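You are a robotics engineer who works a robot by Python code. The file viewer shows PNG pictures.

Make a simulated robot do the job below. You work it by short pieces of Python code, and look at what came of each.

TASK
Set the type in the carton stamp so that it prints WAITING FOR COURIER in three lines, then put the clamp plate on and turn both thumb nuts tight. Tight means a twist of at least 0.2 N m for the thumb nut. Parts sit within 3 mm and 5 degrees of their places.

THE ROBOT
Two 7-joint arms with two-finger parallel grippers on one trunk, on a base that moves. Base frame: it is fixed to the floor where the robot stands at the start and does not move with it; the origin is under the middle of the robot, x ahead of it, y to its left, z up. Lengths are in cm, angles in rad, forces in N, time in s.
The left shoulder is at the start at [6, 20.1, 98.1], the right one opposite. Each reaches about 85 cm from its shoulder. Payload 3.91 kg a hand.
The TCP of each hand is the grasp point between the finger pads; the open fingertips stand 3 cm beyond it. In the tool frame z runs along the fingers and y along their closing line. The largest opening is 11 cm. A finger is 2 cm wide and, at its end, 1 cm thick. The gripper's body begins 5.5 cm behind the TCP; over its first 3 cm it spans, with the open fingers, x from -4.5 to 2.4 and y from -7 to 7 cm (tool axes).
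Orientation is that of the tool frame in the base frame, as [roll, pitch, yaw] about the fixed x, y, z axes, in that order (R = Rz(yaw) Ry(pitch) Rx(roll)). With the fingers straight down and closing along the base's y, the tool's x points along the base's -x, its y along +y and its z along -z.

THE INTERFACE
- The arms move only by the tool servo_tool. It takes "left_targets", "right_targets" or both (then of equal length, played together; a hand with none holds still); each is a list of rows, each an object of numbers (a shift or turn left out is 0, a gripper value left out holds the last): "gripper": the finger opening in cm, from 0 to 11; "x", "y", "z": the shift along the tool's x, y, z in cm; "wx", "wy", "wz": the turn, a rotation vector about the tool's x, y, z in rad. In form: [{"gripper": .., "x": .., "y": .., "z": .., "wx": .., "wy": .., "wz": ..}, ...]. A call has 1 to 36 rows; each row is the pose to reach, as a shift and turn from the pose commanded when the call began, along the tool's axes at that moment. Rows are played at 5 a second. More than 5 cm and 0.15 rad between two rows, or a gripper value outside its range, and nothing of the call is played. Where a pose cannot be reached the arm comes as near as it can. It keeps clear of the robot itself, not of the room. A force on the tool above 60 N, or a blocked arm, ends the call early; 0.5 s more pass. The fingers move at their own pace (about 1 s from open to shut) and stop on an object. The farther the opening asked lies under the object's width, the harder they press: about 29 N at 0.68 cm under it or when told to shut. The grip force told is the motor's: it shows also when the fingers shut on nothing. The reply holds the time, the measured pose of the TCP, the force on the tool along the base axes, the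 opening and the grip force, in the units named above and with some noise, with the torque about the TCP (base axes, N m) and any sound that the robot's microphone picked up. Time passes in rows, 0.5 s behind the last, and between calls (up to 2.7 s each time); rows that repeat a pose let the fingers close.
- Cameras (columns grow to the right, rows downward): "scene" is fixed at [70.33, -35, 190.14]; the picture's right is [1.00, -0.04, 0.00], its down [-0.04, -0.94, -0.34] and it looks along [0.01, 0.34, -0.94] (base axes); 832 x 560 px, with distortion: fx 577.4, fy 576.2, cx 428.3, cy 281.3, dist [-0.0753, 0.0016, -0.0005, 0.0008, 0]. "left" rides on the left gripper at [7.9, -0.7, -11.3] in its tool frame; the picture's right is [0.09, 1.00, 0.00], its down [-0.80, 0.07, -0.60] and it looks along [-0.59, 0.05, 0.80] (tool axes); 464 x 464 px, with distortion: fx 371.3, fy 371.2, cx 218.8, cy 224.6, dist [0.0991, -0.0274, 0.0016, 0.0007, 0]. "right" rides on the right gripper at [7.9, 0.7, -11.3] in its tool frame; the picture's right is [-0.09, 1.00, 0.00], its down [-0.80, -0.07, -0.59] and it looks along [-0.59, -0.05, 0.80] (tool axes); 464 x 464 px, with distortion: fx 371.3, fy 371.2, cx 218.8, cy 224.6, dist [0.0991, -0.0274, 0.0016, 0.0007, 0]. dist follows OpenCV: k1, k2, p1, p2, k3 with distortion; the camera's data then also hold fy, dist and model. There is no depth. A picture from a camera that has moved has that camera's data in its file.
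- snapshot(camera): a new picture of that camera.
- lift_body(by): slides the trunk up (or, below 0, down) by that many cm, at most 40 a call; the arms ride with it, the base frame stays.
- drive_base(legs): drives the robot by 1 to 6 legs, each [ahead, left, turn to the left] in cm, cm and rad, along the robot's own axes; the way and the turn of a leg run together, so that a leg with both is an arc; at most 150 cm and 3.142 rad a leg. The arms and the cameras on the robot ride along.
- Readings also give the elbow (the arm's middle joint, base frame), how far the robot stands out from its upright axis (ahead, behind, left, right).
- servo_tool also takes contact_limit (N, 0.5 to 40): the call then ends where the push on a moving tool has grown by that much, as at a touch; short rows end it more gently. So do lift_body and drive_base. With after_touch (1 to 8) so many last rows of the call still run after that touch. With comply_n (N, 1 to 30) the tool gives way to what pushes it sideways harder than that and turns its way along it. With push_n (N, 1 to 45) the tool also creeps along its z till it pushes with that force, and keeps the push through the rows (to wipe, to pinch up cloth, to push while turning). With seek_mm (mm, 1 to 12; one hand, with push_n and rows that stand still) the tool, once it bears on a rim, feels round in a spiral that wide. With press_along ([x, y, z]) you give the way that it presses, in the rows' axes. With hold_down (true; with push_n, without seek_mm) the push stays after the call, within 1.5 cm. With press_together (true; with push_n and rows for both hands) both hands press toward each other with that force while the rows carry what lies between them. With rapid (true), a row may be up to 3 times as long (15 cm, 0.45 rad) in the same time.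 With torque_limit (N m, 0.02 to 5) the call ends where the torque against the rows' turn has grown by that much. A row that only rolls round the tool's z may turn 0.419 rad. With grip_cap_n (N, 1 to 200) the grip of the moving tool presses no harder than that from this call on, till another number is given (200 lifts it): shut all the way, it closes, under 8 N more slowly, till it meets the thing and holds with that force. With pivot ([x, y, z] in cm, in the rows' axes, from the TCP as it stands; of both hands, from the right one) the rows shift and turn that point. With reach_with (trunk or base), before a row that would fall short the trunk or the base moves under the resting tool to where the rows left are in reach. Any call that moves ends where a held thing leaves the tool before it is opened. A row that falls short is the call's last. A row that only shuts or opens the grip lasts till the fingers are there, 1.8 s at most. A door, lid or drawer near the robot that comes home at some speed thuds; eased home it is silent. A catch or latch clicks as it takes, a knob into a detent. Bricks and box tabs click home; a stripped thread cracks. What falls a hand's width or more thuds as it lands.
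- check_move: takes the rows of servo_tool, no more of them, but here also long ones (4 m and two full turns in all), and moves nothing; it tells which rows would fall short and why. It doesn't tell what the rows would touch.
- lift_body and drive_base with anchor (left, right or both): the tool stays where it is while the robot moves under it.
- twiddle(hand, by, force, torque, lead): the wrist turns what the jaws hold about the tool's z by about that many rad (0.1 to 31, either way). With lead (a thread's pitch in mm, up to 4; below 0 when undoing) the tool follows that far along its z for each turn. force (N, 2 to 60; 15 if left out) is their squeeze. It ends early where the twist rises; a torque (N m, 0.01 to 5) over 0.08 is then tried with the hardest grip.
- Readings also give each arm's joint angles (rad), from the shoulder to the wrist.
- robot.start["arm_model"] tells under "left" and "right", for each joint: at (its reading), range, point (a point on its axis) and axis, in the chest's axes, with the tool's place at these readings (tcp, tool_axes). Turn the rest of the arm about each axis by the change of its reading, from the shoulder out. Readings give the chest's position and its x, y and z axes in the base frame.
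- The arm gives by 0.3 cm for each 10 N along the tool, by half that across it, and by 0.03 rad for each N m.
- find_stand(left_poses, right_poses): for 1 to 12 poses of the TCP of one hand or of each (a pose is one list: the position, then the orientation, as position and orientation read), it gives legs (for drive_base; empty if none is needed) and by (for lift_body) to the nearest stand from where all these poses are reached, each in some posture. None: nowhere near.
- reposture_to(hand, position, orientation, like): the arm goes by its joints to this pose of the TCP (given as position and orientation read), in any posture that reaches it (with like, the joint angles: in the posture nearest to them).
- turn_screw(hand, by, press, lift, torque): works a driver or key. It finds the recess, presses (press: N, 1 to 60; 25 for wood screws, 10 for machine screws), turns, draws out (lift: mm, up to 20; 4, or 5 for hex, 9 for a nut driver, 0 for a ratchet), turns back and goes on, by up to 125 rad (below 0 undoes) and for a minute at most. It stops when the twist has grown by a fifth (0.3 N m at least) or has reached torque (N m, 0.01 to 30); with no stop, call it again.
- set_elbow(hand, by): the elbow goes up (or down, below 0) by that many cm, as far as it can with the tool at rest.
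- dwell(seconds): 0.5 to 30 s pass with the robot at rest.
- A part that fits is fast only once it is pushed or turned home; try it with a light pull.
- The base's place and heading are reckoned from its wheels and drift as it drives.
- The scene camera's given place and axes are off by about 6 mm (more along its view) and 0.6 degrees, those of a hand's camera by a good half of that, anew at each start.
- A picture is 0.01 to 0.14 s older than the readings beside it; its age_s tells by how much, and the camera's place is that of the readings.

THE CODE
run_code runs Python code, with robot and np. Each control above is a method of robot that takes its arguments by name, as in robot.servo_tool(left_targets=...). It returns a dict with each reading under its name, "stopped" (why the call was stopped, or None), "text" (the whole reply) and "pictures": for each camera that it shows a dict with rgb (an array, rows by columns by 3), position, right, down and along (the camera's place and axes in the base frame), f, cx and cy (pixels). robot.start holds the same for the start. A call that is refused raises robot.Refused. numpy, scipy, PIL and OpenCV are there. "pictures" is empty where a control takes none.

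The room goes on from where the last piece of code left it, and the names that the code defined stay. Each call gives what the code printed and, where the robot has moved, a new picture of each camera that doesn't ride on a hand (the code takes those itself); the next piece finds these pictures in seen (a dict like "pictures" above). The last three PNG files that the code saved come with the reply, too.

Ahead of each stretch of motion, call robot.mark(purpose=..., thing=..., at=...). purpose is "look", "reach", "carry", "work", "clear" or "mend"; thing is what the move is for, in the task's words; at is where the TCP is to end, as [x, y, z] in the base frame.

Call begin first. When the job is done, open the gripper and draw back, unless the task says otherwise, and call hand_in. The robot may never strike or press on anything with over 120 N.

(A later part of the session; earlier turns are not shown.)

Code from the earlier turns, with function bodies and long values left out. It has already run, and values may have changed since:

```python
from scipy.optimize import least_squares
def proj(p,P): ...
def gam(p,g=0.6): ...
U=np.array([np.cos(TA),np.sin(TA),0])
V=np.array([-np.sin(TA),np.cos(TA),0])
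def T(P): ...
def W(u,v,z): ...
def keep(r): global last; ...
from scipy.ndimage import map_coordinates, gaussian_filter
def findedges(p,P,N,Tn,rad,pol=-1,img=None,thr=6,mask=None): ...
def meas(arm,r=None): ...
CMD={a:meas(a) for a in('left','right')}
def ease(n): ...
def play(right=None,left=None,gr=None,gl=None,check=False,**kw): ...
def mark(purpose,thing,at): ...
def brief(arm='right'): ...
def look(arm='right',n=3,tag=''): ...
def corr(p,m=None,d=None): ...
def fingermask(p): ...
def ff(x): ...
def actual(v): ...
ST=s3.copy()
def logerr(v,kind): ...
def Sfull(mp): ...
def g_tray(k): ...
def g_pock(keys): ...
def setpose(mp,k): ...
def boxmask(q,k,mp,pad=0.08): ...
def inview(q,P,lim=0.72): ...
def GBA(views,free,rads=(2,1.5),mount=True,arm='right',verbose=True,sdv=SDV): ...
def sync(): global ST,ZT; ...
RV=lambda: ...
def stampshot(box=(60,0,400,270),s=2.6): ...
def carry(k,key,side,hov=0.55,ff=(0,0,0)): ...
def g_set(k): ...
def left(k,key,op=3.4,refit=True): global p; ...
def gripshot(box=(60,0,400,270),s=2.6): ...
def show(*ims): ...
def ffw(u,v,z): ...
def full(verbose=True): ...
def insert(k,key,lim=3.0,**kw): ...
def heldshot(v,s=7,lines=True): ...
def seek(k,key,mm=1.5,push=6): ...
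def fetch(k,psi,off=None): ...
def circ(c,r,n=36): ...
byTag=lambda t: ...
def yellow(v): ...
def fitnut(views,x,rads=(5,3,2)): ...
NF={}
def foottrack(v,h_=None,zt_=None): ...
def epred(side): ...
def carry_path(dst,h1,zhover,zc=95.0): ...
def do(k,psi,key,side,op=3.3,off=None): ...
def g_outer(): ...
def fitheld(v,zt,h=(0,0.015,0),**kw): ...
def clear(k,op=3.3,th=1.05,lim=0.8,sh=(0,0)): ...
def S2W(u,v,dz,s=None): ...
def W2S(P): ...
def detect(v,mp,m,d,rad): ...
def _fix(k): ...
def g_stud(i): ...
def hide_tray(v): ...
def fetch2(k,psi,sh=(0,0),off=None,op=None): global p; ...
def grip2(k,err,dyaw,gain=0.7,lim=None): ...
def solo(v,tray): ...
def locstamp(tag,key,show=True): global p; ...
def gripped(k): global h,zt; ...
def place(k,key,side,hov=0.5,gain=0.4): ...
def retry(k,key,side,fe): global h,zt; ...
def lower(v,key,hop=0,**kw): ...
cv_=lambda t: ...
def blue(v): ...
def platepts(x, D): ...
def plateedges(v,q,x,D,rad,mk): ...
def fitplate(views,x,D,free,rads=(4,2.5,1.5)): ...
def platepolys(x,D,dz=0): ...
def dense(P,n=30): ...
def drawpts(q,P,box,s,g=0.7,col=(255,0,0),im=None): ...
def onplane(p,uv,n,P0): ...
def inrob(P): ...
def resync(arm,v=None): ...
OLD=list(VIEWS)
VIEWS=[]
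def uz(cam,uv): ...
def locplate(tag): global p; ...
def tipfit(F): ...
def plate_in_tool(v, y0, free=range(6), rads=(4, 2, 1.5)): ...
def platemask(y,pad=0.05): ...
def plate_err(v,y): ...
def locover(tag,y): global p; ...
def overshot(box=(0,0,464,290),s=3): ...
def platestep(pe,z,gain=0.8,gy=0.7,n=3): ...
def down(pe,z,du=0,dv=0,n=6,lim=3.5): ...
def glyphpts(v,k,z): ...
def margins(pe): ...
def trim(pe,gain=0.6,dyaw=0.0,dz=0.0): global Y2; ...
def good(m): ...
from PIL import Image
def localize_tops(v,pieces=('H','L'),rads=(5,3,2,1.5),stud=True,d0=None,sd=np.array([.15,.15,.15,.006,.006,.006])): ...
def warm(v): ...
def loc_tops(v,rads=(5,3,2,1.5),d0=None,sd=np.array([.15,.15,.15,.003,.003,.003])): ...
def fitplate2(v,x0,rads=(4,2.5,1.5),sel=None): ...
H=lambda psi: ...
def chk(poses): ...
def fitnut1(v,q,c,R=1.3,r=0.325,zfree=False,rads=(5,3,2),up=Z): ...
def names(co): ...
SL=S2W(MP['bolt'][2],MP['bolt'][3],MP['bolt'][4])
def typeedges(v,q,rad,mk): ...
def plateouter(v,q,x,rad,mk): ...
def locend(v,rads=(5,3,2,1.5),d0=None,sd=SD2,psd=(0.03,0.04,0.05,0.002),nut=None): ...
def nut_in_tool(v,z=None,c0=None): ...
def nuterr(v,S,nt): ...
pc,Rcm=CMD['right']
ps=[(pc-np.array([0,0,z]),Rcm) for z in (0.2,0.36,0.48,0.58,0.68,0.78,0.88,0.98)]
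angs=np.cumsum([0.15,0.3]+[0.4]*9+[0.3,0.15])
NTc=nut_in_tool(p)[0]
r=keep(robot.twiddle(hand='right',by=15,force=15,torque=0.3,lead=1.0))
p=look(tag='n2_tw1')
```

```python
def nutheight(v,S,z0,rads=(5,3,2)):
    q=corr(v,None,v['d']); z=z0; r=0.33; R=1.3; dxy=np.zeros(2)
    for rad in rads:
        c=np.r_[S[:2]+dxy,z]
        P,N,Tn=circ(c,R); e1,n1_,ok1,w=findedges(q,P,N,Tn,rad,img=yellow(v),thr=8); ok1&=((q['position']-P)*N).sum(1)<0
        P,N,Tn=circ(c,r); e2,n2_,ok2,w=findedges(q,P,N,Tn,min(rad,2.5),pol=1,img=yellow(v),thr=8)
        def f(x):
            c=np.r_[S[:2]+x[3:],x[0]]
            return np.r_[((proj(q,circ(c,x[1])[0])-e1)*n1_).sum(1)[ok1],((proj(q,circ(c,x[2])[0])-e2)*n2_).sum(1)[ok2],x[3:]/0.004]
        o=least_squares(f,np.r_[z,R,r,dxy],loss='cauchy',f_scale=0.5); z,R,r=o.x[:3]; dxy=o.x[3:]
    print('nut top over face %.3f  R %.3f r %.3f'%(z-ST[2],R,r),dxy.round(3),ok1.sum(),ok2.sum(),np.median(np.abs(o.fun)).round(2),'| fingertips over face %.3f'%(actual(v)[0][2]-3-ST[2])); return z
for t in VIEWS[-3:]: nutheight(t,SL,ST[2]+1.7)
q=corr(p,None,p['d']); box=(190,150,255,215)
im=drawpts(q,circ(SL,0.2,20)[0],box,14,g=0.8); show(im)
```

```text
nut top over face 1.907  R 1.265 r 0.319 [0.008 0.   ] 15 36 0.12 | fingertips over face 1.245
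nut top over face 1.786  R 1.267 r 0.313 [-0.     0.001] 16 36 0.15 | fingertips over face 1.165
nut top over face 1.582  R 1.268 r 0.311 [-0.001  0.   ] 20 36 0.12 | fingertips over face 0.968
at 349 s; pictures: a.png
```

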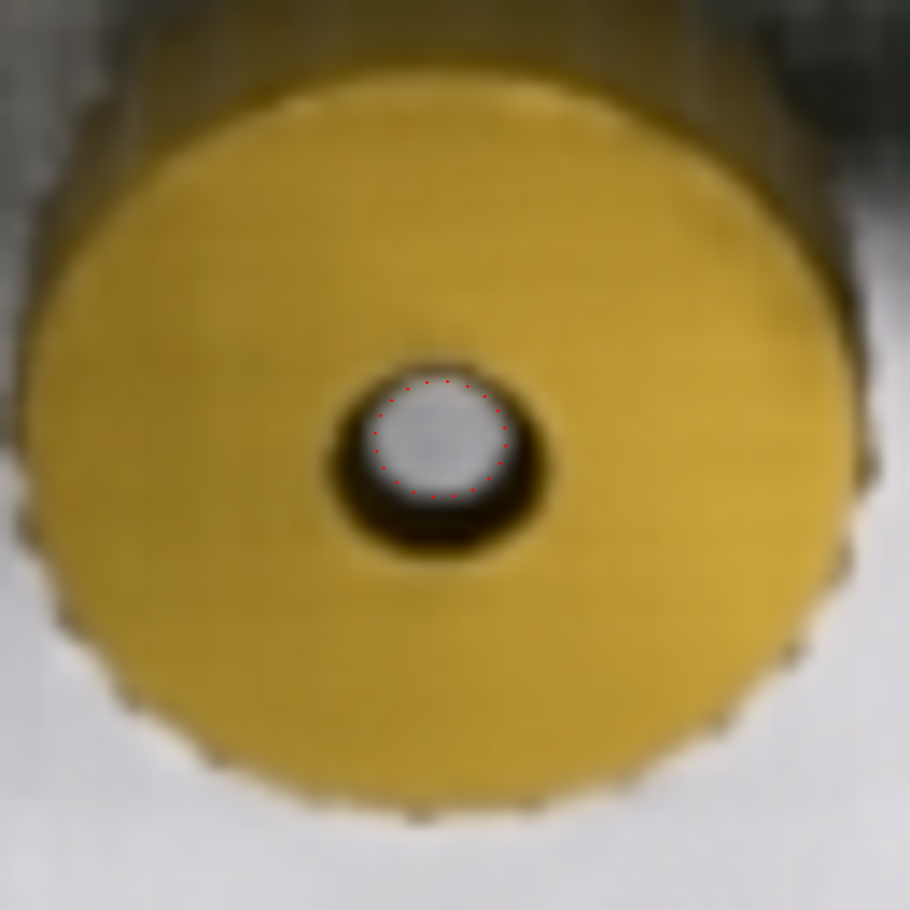

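```python
mark('work','thumb nut',SL+[0,0,2.3])
r=keep(robot.twiddle(hand='right',by=25,force=15,torque=0.3,lead=1.0)); CMD['right']=meas('right'); brief(); print(r['text'][r['text'].find('right_position'):])
p=look(tag='n2_tw2'); print(locend(p,nut=NTc)); e=nuterr(p,SL,NTc); nutheight(p,SL,ST[2]+1.35)
Image.fromarray(gam(p,0.8)).crop((0,0,464,300)).resize((1392,900),Image.LANCZOS).save('a.png')
```

```text
right t 413.5 T [ 0.55 11.05 91.54] psi -169.0 err [0. 0. 0.] [0. 0. 0.] F [-0.1, -0.2, 0.0] grip 3.66 0.1 q [-0.92, 1.1, -0.909, 1.471, 0.552, 1.009, 2.941] stopped None
right_position: [67.46, 6.5, 91.54]
right_orientation: [-3.133, 0.0, 0.423]
right_force: [-0.1, -0.2, 0.0]
right_mean force: [0.15, -0.24, -0.06]
right_torque: [0.0, -0.07, 0.0]
right_grip_width: 3.66
right_finger_force: 0.1
right_joint angles: [-0.92, 1.1, -0.909, 1.471, 0.552, 1.009, 2.941]
right_elbow: [41.5, 0.26, 128.87]
trunk travel left (down, up): [-50.5, 8.5]
robot x, y, heading: [17.54, -2.64, 0.234]
stands out: [61.0, 28.7, 39.4, 29.7]
chest position: [17.46, -2.47, 106.04]
chest axes: [[0.9727, 0.2319, -0.0016], [-0.2319, 0.9727, -0.0009], [0.0013, 0.0013, 1.0]]
fingers rolled: 16.406
strokes: 6
(array([ 0.0366,  0.0739,  0.0009,  0.0002,  0.0003, -0.0009, -0.0037,  0.0747,  0.0041,  0.0003]), 109, np.int64(11), np.float64(0.16986133167021047))
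nut bottom - stud top: u 0.029 v 0.059 z -0.658 tilt [0.0101 0.0018 0.    ]
nut top over face 1.408  R 1.275 r 0.306 [-0.044  0.   ] 20 36 0.05 | fingertips over face 1.014
at 414 s; pictures: scene, a.png
```

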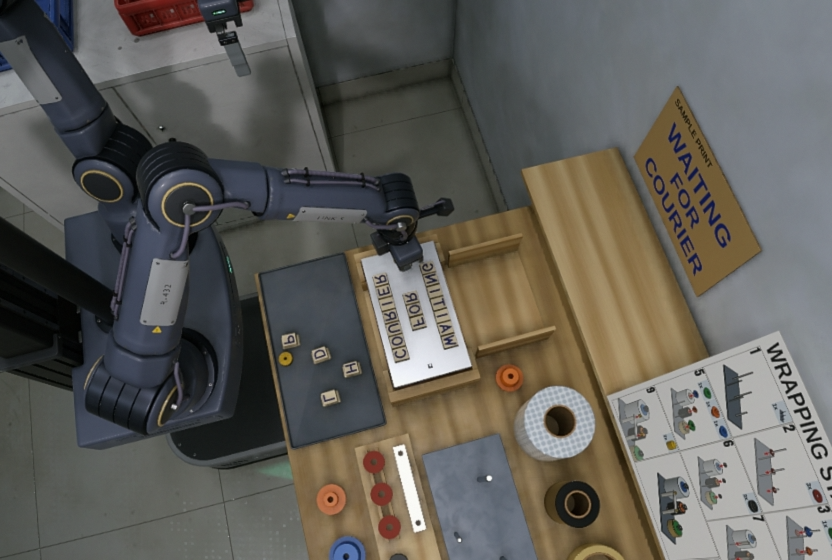

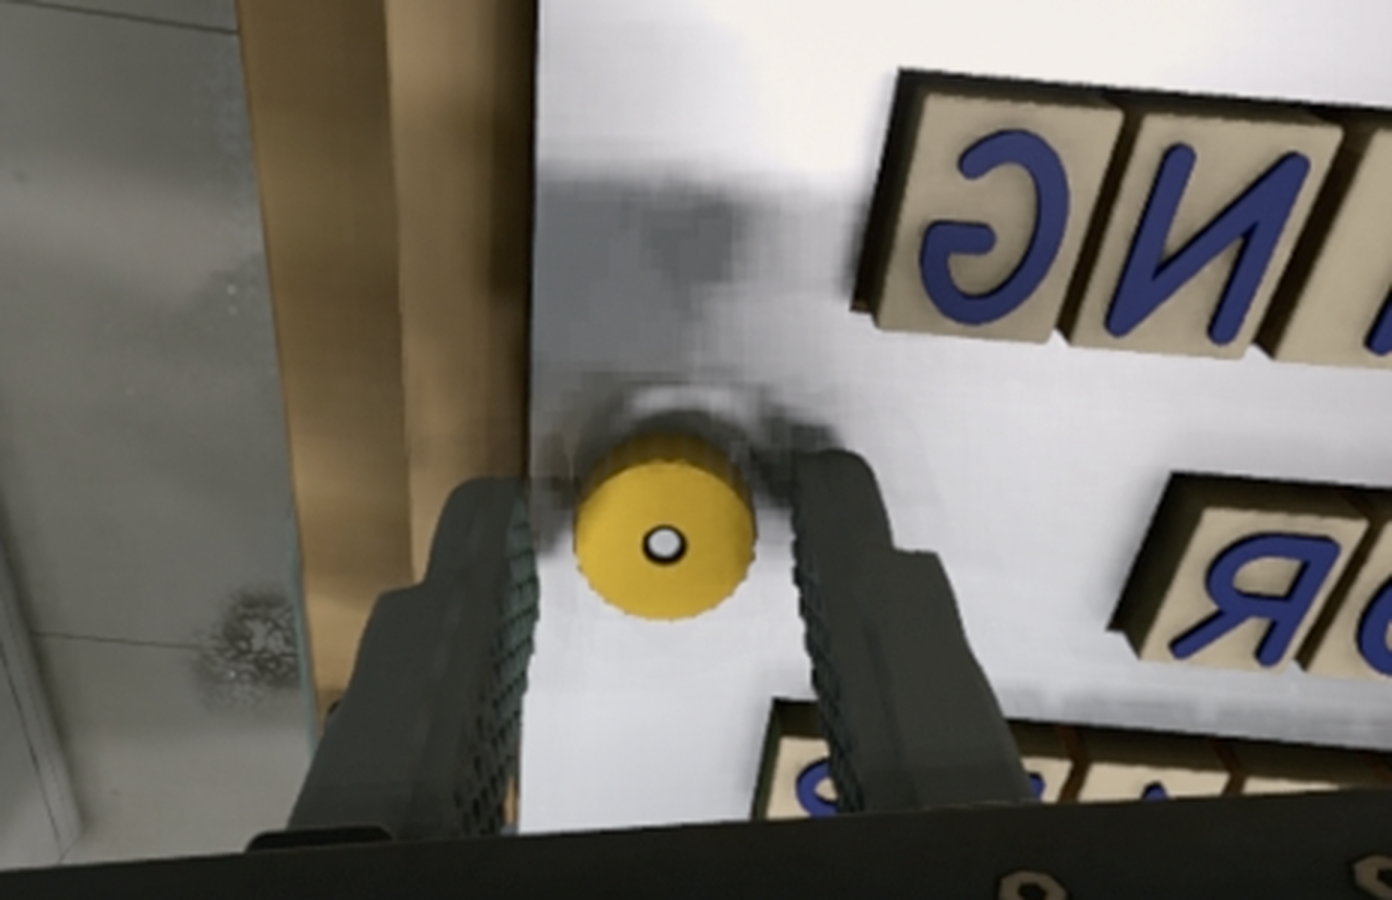

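```python
print(r['text'][:400]); print({k:r[k] for k in r if k not in('pictures','text') and not k.startswith('left')})
q=corr(p,None,p['d']); box=(185,135,260,215)
im=drawpts(q,np.vstack([circ(SL,0.2,20)[0],circ(np.r_[SL[:2],ST[2]+0.5],1.3)[0]]),box,14,g=0.7); show(im)
```

```text
clock: 413.5
left_position: [43.96, 29.95, 124.05]
left_orientation: [-3.142, -0.001, -2.908]
left_force: [0.1, -0.1, -0.4]
left_mean force: [-0.13, 0.02, 0.22]
left_torque: [0.02, -0.02, -0.02]
left_grip_width: 11.01
left_finger_force: 0.1
left_joint angles: [-0.276, -0.07, 0.017, 1.503, -0.342, 1.799, 0.232]
left_elbow: [13.41, 29.78, 137.54]
right_position: [67.46, 6.5, 91.54]
right_orientation
{'stopped': None, 'clock': 413.5, 'right_position': [67.46, 6.5, 91.54], 'right_orientation': [-3.133, 0.0, 0.423], 'right_force': [-0.1, -0.2, 0.0], 'right_mean force': [0.15, -0.24, -0.06], 'right_torque': [0.0, -0.07, 0.0], 'right_grip_width': 3.66, 'right_finger_force': 0.1, 'right_joint angles': [-0.92, 1.1, -0.909, 1.471, 0.552, 1.009, 2.941], 'right_elbow': [41.5, 0.26, 128.87], 'trunk travel left (down, up)': [-50.5, 8.5], 'robot x, y, heading': [17.54, -2.64, 0.234], 'stands out': [61.0, 28.7, 39.4, 29.7], 'chest position': [17.46, -2.47, 106.04], 'chest axes': [[0.9727, 0.2319, -0.0016], [-0.2319, 0.9727, -0.0009], [0.0013, 0.0013, 1.0]], 'fingers rolled': 16.406, 'strokes': 6}
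at 414 s; pictures: a.png
```

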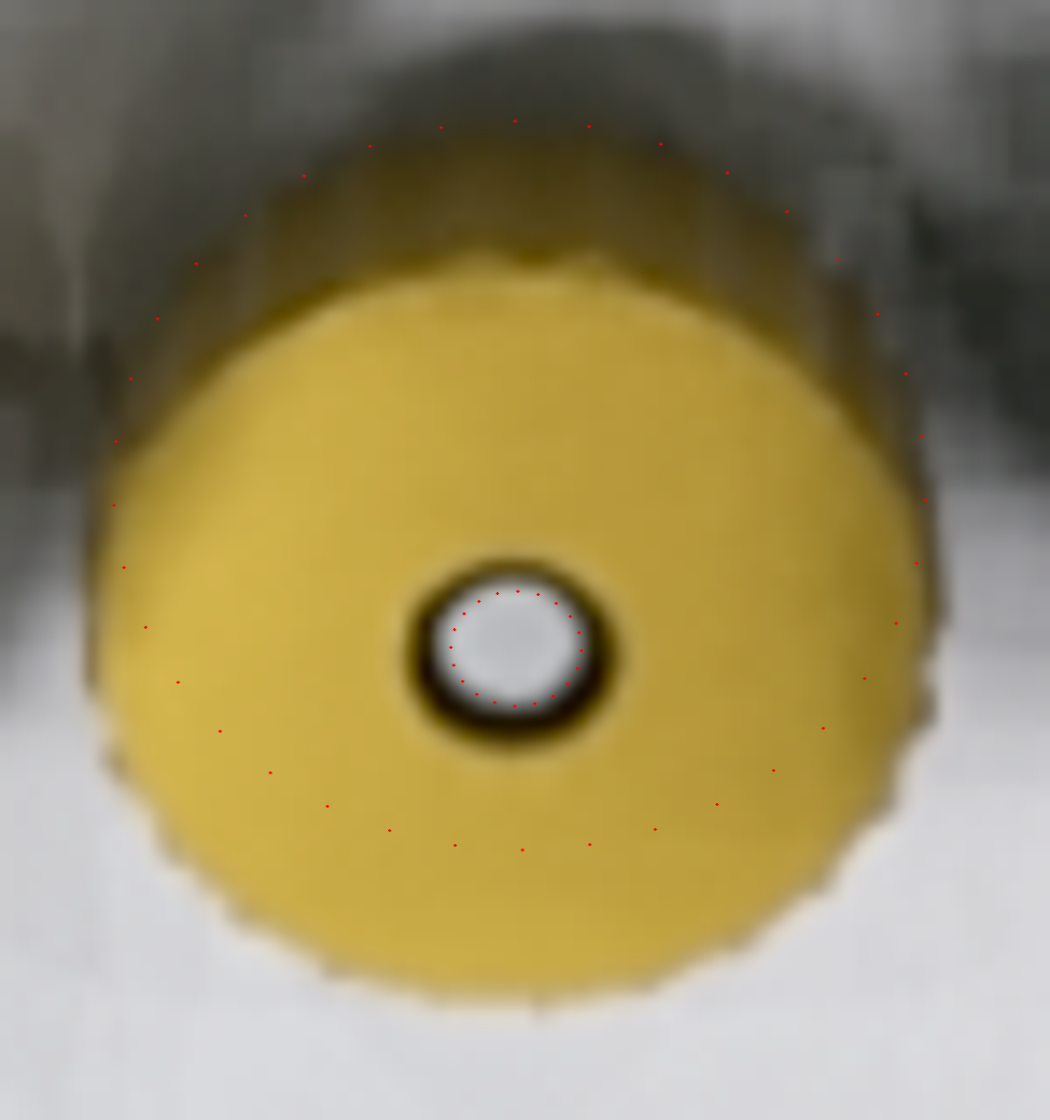

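```python
def nutdepth(v,S,z0=1.5):
    q=corr(v,None,v['d']); rgb=v['rgb'].astype(float); x=np.r_[S[:2],ST[2]+z0,0.32,0.21,1.28]
    for rad in (2,1.5,1.5):
        c=np.r_[x[:2],x[2]]; s=np.r_[x[:2],S[2]]
        P,N,Tn=circ(c,x[3]); e1,m1,ok1,w=findedges(q,P,N,Tn,rad,pol=1,img=yellow(v),thr=8)
        P,N,Tn=circ(s,x[4]); e2,m2,ok2,w=findedges(q,P,N,Tn,rad,pol=-1,img=rgb[...,2],thr=15)
        P,N,Tn=circ(c,x[5]); e3,m3,ok3,w=findedges(q,P,N,Tn,rad+1,pol=-1,img=rgb[...,0]-rgb[...,2],thr=8)
        def f(x):
            c=np.r_[x[:2],x[2]]; s=np.r_[x[:2],S[2]]
            return np.r_[((proj(q,circ(c,x[3])[0])-e1)*m1).sum(1)[ok1],((proj(q,circ(s,x[4])[0])-e2)*m2).sum(1)[ok2],0.3*((proj(q,circ(c,x[5])[0])-e3)*m3).sum(1)[ok3]]
        o=least_squares(f,x,loss='cauchy',f_scale=0.3); x=o.x
    print(v['tag'],'nut top over face %.3f (over stud tip %.3f)'%(x[2]-ST[2],x[2]-S[2]),(x[:2]-S[:2]).round(3),x[3:].round(3),ok1.sum(),ok2.sum(),ok3.sum(),np.median(np.abs(o.fun)).round(2)); return x
for t,z0 in zip(VIEWS[-4:],(1.9,1.8,1.6,1.5)): nutdepth(t,SL,z0)
ims=[np.array(Image.fromarray(gam(t,0.8)).crop((205,165,237,197)).resize((352,352),Image.BICUBIC)) for t in VIEWS[-4:]]; show(*ims)
```

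```text
n2_on nut top over face -88.723 (over stud tip -90.167) [-7.903 51.864] [2.43  0.21  9.581] 36 0 28 0.1
n2_turn1 nut top over face 1.764 (over stud tip 0.320) [-0.014  0.005] [0.315 0.184 1.265] 36 36 30 0.12
n2_tw1 nut top over face 1.593 (over stud tip 0.149) [-0.003  0.007] [0.311 0.201 1.272] 36 36 36 0.05
n2_tw2 nut top over face 1.512 (over stud tip 0.068) [0.011 0.02 ] [0.304 0.208 1.272] 36 36 36 0.05
at 414 s; pictures: a.png
```

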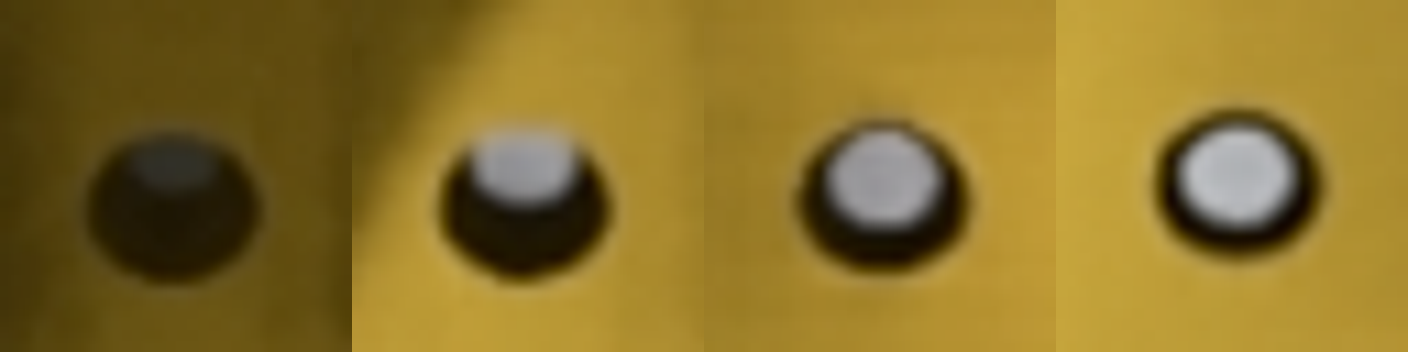

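```python
mark('reach','thumb nut',SL+[0,0,2.3])
s=ease(11); 
pa,Rt=actual(p); dxy=Rt.T@np.r_[-0.02*U[:2]-0.03*V[:2],0]
rows=[{'wz':float(-1.2*a),'z':float(0.27*a),'x':float(dxy[0]*a),'y':float(dxy[1]*a)} for a in s]
r=keep(robot.servo_tool(right_targets=rows,contact_limit=4)); CMD['right']=meas('right'); brief()
p=look(tag='n2_back'); print(locend(p,nut=NTc)); e=nuterr(p,SL,NTc); nutheight(p,SL,ST[2]+1.5); nutdepth(p,SL)
Image.fromarray(gam(p,0.8)).crop((0,0,464,300)).resize((1392,900),Image.LANCZOS).save('a.png')
```

```text
right t 416.1 T [ 0.48 11.01 91.21] psi -99.9 err [0. 0. 0.] [0. 0. 0.] F [0.6, 0.2, -0.1] grip 3.66 0.1 q [-0.778, 0.988, -0.646, 1.475, 0.269, 0.93, 1.923] stopped None
(array([ 0.0726, -0.0643, -0.0547,  0.0001, -0.0002, -0.0006, -0.0052, -0.0022,  0.0263,  0.0009]), 7, np.int64(24), np.float64(0.07899282717554948))
nut bottom - stud top: u 0.119 v -0.040 z -0.981 tilt [0.018  0.0065 0.0001]
nut top over face 1.500  R 1.274 r 0.305 [ 0.001 -0.   ] 20 36 0.1 | fingertips over face 0.691
n2_back nut top over face 1.507 (over stud tip 0.063) [0.003 0.005] [0.304 0.21  1.274] 36 36 36 0.05
at 416 s; pictures: scene, a.png
```

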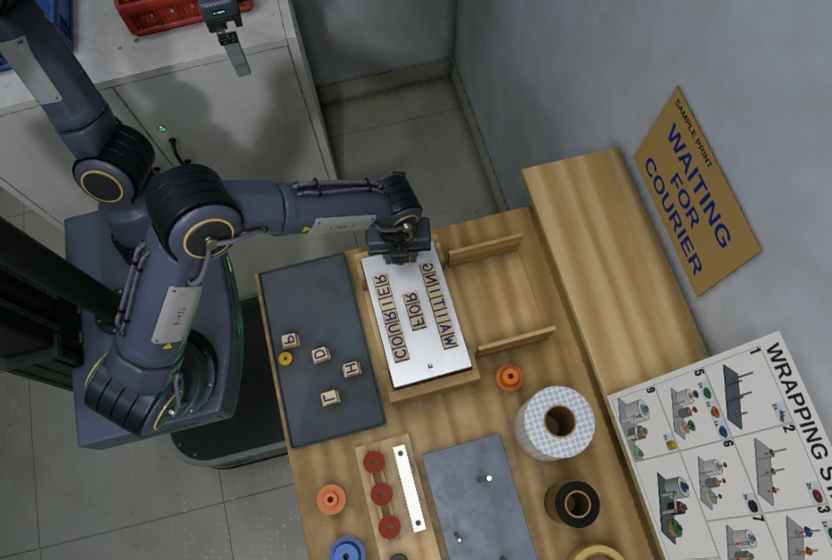

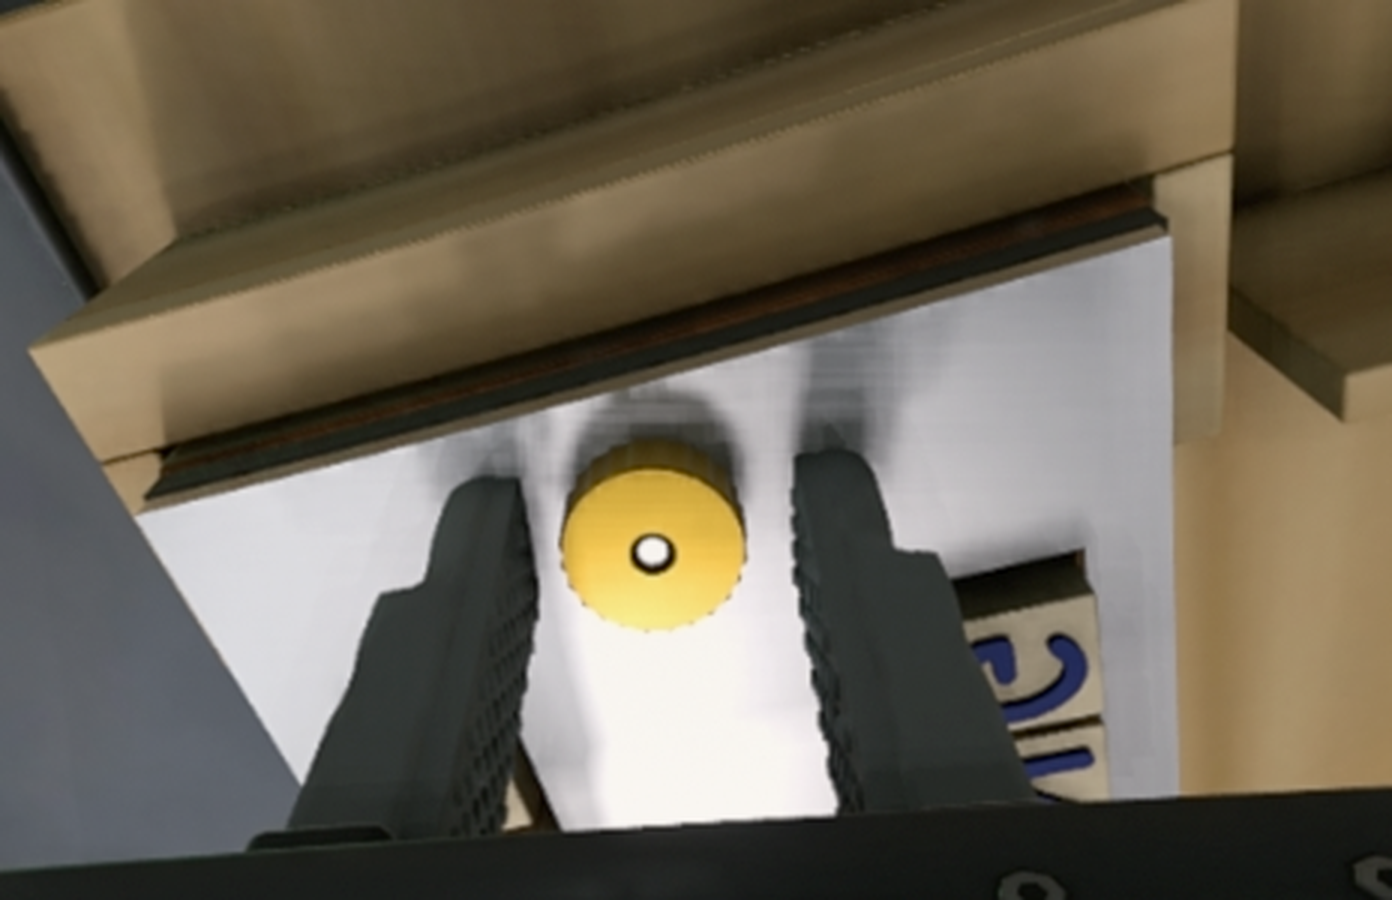

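```python
pa,Rt=actual(p); off=Rt.T@(np.r_[SL[:2],ST[2]+1.1]-pa); print(off)
mark('work','thumb nut',SL+[0,0,2.3])
b={'x':float(off[0]*0.8),'y':float(off[1]*0.9)}
r=keep(robot.servo_tool(right_targets=[dict(b,gripper=3.0),dict(b,gripper=0.0),dict(b,gripper=0.0)])); CMD['right']=meas('right'); brief(); print(r['right_torque'])
p0_=look(tag='n2_g2')
rows=[{'wz':float(a)} for a in np.arange(1,19)*0.07]
r=keep(robot.servo_tool(right_targets=rows,torque_limit=0.3)); CMD['right']=meas('right'); brief(); print(r['right_torque'],r['text'][r['text'].find('chest axes'):])
p=look(tag='n2_t3'); print(locend(p,nut=NTc)); nutdepth(p,SL)
show(*[np.array(Image.fromarray(gam(t,0.8)).crop((170,130,270,230)).resize((700,700),Image.BICUBIC)) for t in VIEWS[-2:]])
```

```text
[ 0.0362 -0.1222  2.5924]
right t 417.2 T [ 0.35 11.14 91.31] psi -100.1 err [0. 0. 0.] [0. 0. 0.] F [-0.2, -0.2, 0.5] grip 2.27 28.9 q [-0.789, 0.986, -0.649, 1.484, 0.267, 0.92, 1.93] stopped None
[0.06, -0.21, -0.06]
right t 418.2 T [ 0.35 11.09 91.26] psi -104.4 err [0. 0. 0.] [0. 0. 0.] F [1.8, -1.5, -0.1] grip 2.27 28.6 q [-0.796, 0.993, -0.665, 1.478, 0.286, 0.93, 1.991] stopped stopped in row 3 (right hand): the torque grew by the amount asked; the commanded pose is now the measured one
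[0.04, -0.04, -0.23] chest axes: [[0.9728, 0.2317, -0.0017], [-0.2317, 0.9728, -0.0008], [0.0015, 0.0011, 1.0]]
stopped in row 3 (right hand): the torque grew by the amount asked; the commanded pose is now the measured one
(array([ 0.0158, -0.0998,  0.0742, -0.0003, -0.0001, -0.001 , -0.0077, -0.0032, -0.0084,  0.0006]), 23, np.int64(26), np.float64(0.08281606034125223))
n2_t3 nut top over face 1.510 (over stud tip 0.066) [0.007 0.01 ] [0.304 0.21  1.264] 36 36 36 0.07
at 418 s; pictures: scene, a.png
```

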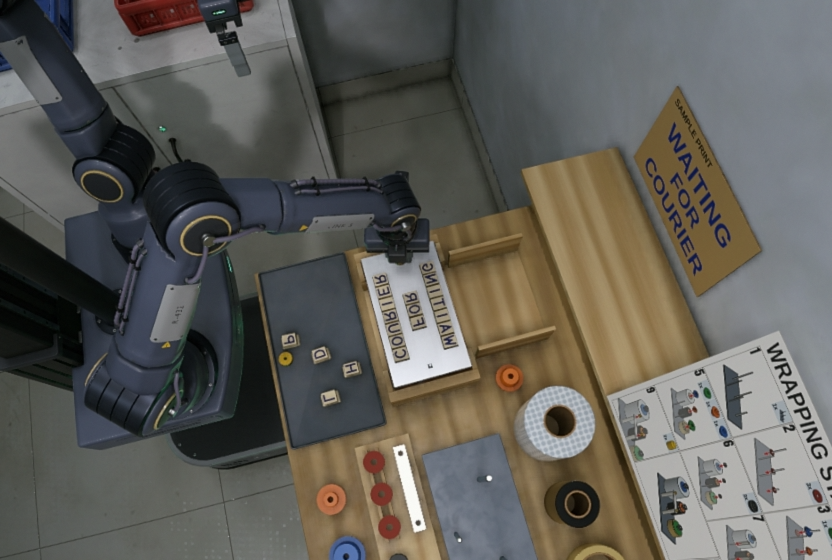

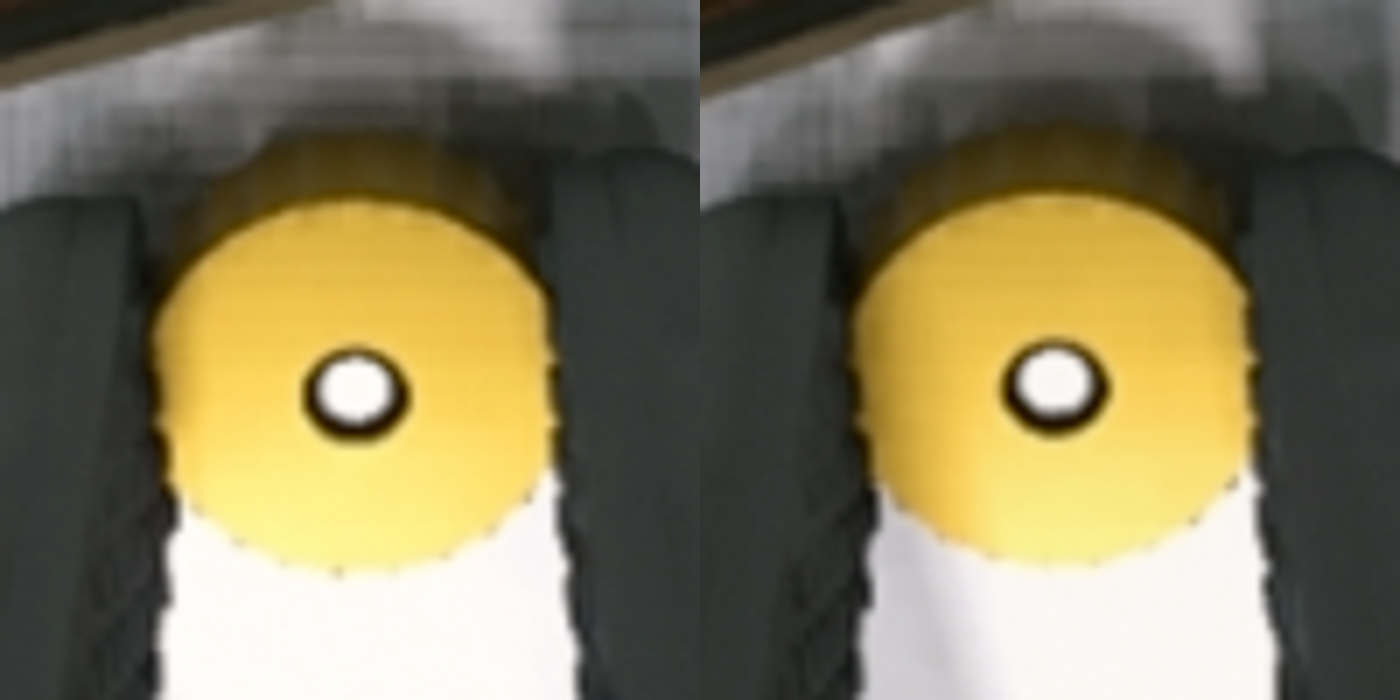

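```python
print([robot.snapshot(camera='scene').get('right_torque') for _ in range(3)])
rows=[{'wz':a} for a in (0.02,0.04,0.05,0.05)]
r=keep(robot.servo_tool(right_targets=rows)); CMD['right']=meas('right'); brief(); print(r['right_torque'],r['text'][r['text'].find('chest axes'):])
p=look(tag='n2_t4')
show(*[np.array(Image.fromarray(gam(t,0.8)).crop((170,130,270,230)).resize((700,700),Image.BICUBIC)) for t in VIEWS[-2:]])
```

```text
[None, None, None]
right t 419.0 T [ 0.35 11.13 91.26] psi -106.2 err [0. 0. 0.] [0. 0. 0.] F [2.9, -0.2, -0.2] grip 2.27 28.7 q [-0.801, 0.995, -0.674, 1.48, 0.295, 0.93, 2.018] stopped None
[0.02, -0.02, 0.33] chest axes: [[0.9727, 0.2319, -0.0018], [-0.2319, 0.9727, -0.0008], [0.0015, 0.0012, 1.0]]
at 419 s; pictures: scene, a.png
```

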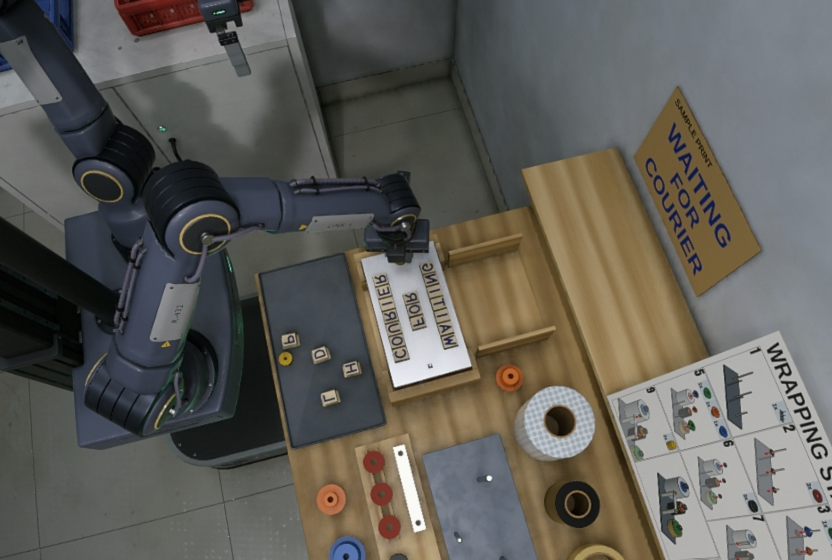

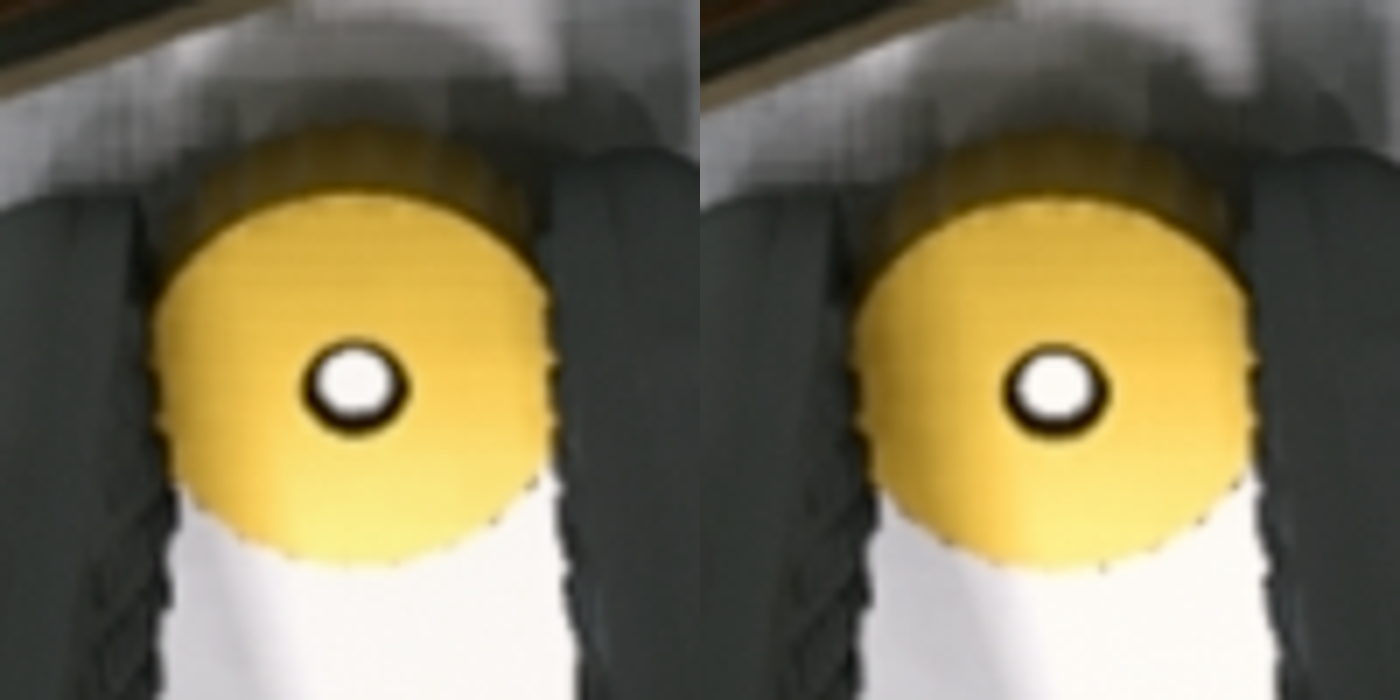

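```python
vb=[t for t in VIEWS if t['tag']=='n2_back'][0]; q=corr(vb,None,vb['d'])
import matplotlib; matplotlib.use('Agg')
zs=np.arange(1.0,-2.0,-0.05); rgb=vb['rgb'].astype(float)
for u in (-5,0,5):
    P=np.array([[S2W(u+du,12.80,z) for du in np.linspace(-0.8,0.8,9)] for z in zs]); a=proj(q,P.reshape(-1,3))
    prof=np.stack([map_coordinates(rgb[...,k],[a[:,1],a[:,0]],order=1).reshape(len(zs),-1).mean(1) for k in range(3)],1)
    print(u,[(round(z,2),int(c[0])) for z,c in zip(zs,prof)][4:40:1])
im1=np.array(Image.fromarray(gam(vb,0.6)).crop((340,45,410,105)).resize((700,600),Image.BICUBIC))
im2=np.array(Image.fromarray(gam(vb,0.6)).crop((183,115,253,175)).resize((700,600),Image.BICUBIC))
im2=drawpts(q,circ(np.r_[SL[:2],ST[2]+0.52],1.3)[0],(183,115,253,175),10,im=im2)
show(im1,im2)
```

```text
Traceback (most recent call last):
  File "code121", line 2, in <module>
    import matplotlib; matplotlib.use('Agg')
    ^^^^^^^^^^^^^^^^^
ModuleNotFoundError: No module named 'matplotlib'
at 419 s; pictures: none, as the robot has not moved
```

```python
zs=np.arange(1.0,-2.0,-0.05); rgb=vb['rgb'].astype(float)
for u in (-5,0,5):
    P=np.array([[S2W(u+du,12.80,z).ravel() for du in np.linspace(-0.8,0.8,9)] for z in zs]); a=proj(q,P.reshape(-1,3))
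    prof=np.stack([map_coordinates(rgb[...,k],[a[:,1],a[:,0]],order=1).reshape(len(zs),-1).mean(1) for k in range(3)],1)
    print(u,' '.join('%.2f:%d'%(z,c[0]) for z,c in list(zip(zs,prof))[4:40]))
im1=np.array(Image.fromarray(gam(vb,0.6)).crop((340,45,410,105)).resize((700,600),Image.BICUBIC))
im2=np.array(Image.fromarray(gam(vb,0.6)).crop((183,115,253,175)).resize((700,600),Image.BICUBIC))
im2=drawpts(q,circ(np.r_[SL[:2],ST[2]+0.52],1.3)[0],(183,115,253,175),10,im=im2)
show(im1,im2)
```

```text
-5 0.80:207 0.75:207 0.70:209 0.65:209 0.60:205 0.55:196 0.50:175 0.45:146 0.40:118 0.35:94 0.30:82 0.25:75 0.20:74 0.15:74 0.10:71 0.05:67 -0.00:59 -0.05:47 -0.10:37 -0.15:28 -0.20:21 -0.25:19 -0.30:17 -0.35:19 -0.40:20 -0.45:20 -0.50:20 -0.55:20 -0.60:19 -0.65:19 -0.70:19 -0.75:20 -0.80:21 -0.85:22 -0.90:24 -0.95:26
0 0.80:135 0.75:137 0.70:140 0.65:142 0.60:144 0.55:145 0.50:141 0.45:129 0.40:110 0.35:90 0.30:74 0.25:65 0.20:61 0.15:61 0.10:61 0.05:60 -0.00:58 -0.05:52 -0.10:44 -0.15:35 -0.20:26 -0.25:20 -0.30:17 -0.35:15 -0.40:15 -0.45:16 -0.50:16 -0.55:16 -0.60:16 -0.65:16 -0.70:16 -0.75:16 -0.80:16 -0.85:16 -0.90:17 -0.95:18
5 0.80:135 0.75:135 0.70:136 0.65:136 0.60:137 0.55:138 0.50:138 0.45:136 0.40:127 0.35:110 0.30:90 0.25:74 0.20:65 0.15:62 0.10:62 0.05:63 -0.00:63 -0.05:61 -0.10:55 -0.15:46 -0.20:34 -0.25:23 -0.30:17 -0.35:14 -0.40:13 -0.45:14 -0.50:14 -0.55:14 -0.60:14 -0.65:14 -0.70:13 -0.75:13 -0.80:13 -0.85:13 -0.90:14 -0.95:15
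at 419 s; pictures: a.png
```

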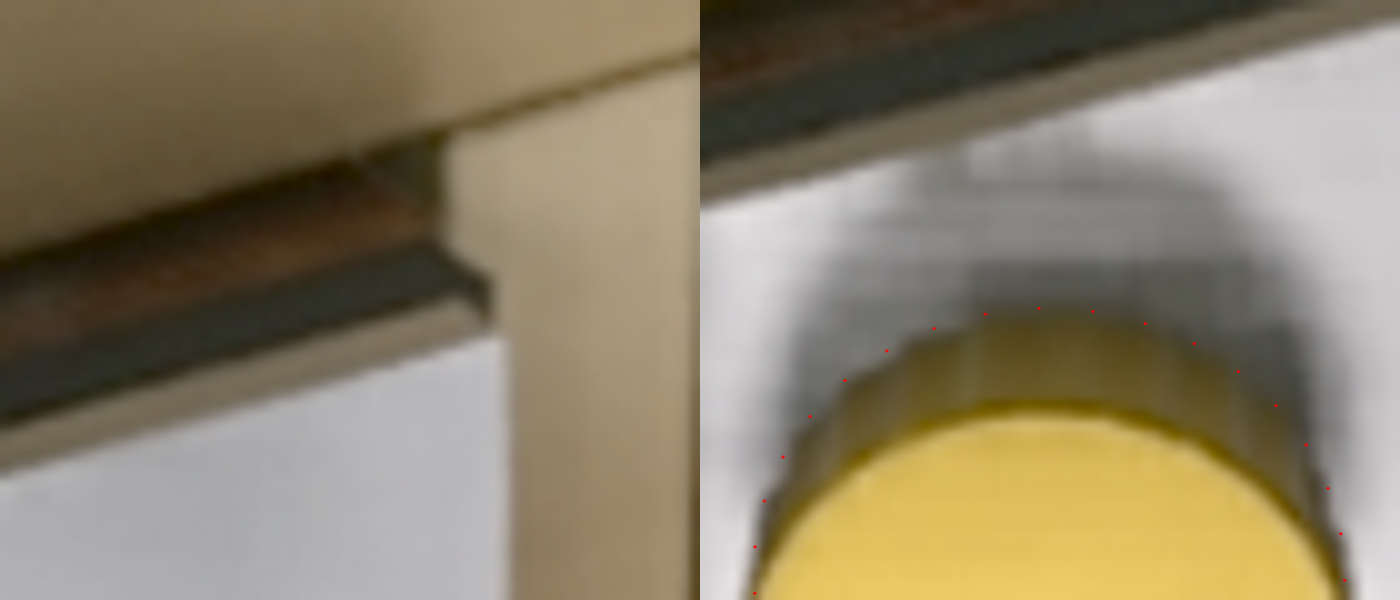

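```python
mark('clear','thumb nut',SL+[0,0,8])
rows=[{'gripper':3.9}]+[{'z':-z} for z in (0.6,1.9,3.6,5.0,5.8,6.0)]
r=keep(robot.servo_tool(right_targets=rows)); CMD['right']=meas('right'); brief()
p=look(tag='n2_done'); 
mark('reach','thumb nut',np.r_[NF['n1'][:2],83.7])
r=keep(robot.drive_base(legs=[[-6,0,0]])); CMD['right']=meas('right'); CMD['left']=meas('left'); brief(); print(r['robot x, y, heading'])
Image.fromarray(gam(p,0.8)).crop((0,0,464,300)).resize((1392,900),Image.LANCZOS).save('a.png')
```

```text
right t 421.1 T [ 0.24 11.05 97.33] psi -107.2 err [0. 0. 0.] [0. 0. 0.] F [-0.2, 0.6, 0.3] grip 3.85 0.1 q [-0.855, 0.904, -0.721, 1.433, 0.257, 1.077, 2.061] stopped None
right t 422.5 T [-5.84 11.03 97.31] psi -107.2 err [0. 0. 0.] [0. 0. 0.] F [0.1, 0.5, 1.1] grip 3.85 0.1 q [-0.853, 0.904, -0.721, 1.433, 0.257, 1.075, 2.061] stopped None
[11.3, -3.93, 0.231]
at 422 s; pictures: scene, a.png
```

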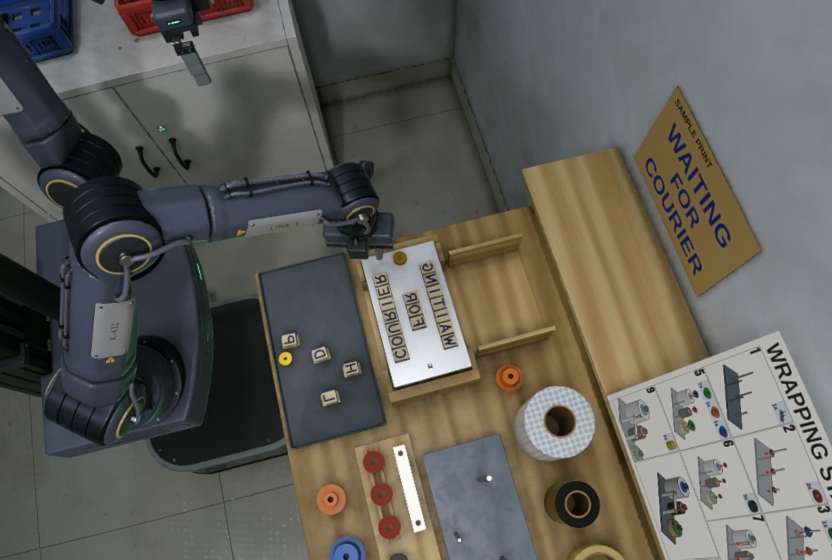

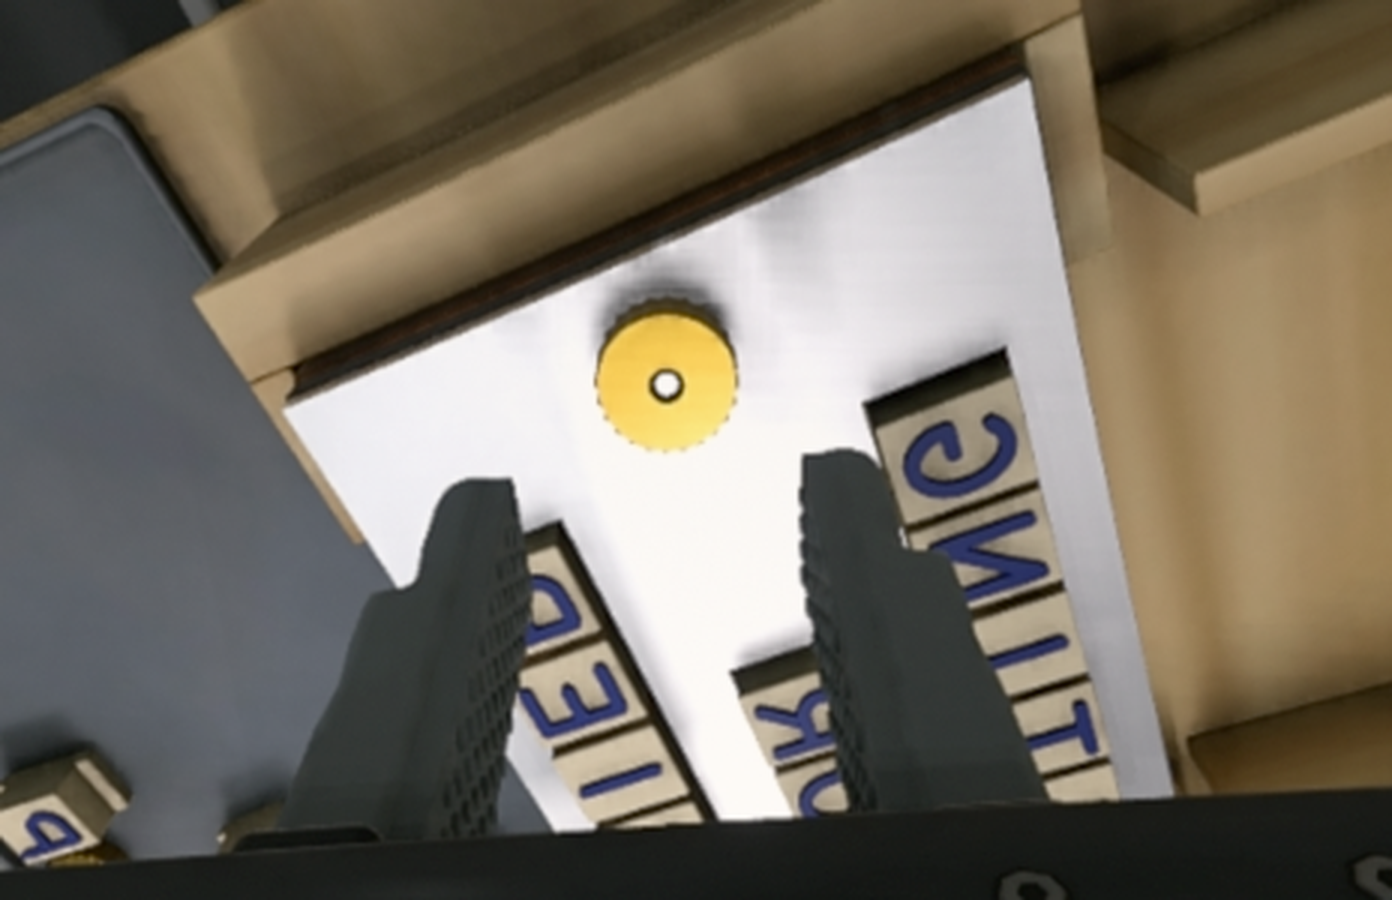

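```python
allv=list(OLD)+list(VIEWS); print(len(allv))
tgtP=W(-27.6,-1.5,80.6)
cand=[]
for i,t in enumerate(allv):
    if t.get('arm')!='right' or 'd' not in t: continue
    q=corr(t,None,t['d']); a=proj(q,np.array([tgtP]))[0]
    if inview(q,np.array([tgtP]))[0] and 15<a[0]<450 and 15<a[1]<450 and not fingermask(t)[int(a[1]),int(a[0])]:
        cand.append(i); print(i,t['tag'],T(q['position'])[0].round(1),a.round())
ims=[]
for i in cand[:8]:
    t=allv[i]; q=corr(t,None,t['d']); a=proj(q,np.array([tgtP]))[0].round().astype(int)
    ims.append(np.array(Image.fromarray(gam(t,0.6)).crop((a[0]-60,a[1]-60,a[0]+60,a[1]+60)).resize((360,360),Image.BICUBIC)))
while len(ims)%4: ims.append(np.zeros((360,360,3),np.uint8))
if ims: Image.fromarray(np.vstack([np.hstack(ims[i:i+4]) for i in range(0,len(ims),4)])).save('a.png')
tw=[t for t in VIEWS if t['tag']=='n2_turn1'][0]; th=[t for t in VIEWS if t['tag']=='n2_hov'][0]
Image.fromarray(np.hstack([np.array(Image.fromarray(gam(p,0.6)).crop((0,20,80,100)).resize((640,640),Image.BICUBIC)),np.array(Image.fromarray(gam(th,0.6)).crop((384,150,464,230)).resize((640,640),Image.BICUBIC))])).save('b.png')
```

```text
126
1 W_mid [-25.    8.5 111.5] [91. 21.]
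2 W_hover [-25.1   8.1  99. ] [20. 57.]
at 422 s; pictures: a.png, b.png
```

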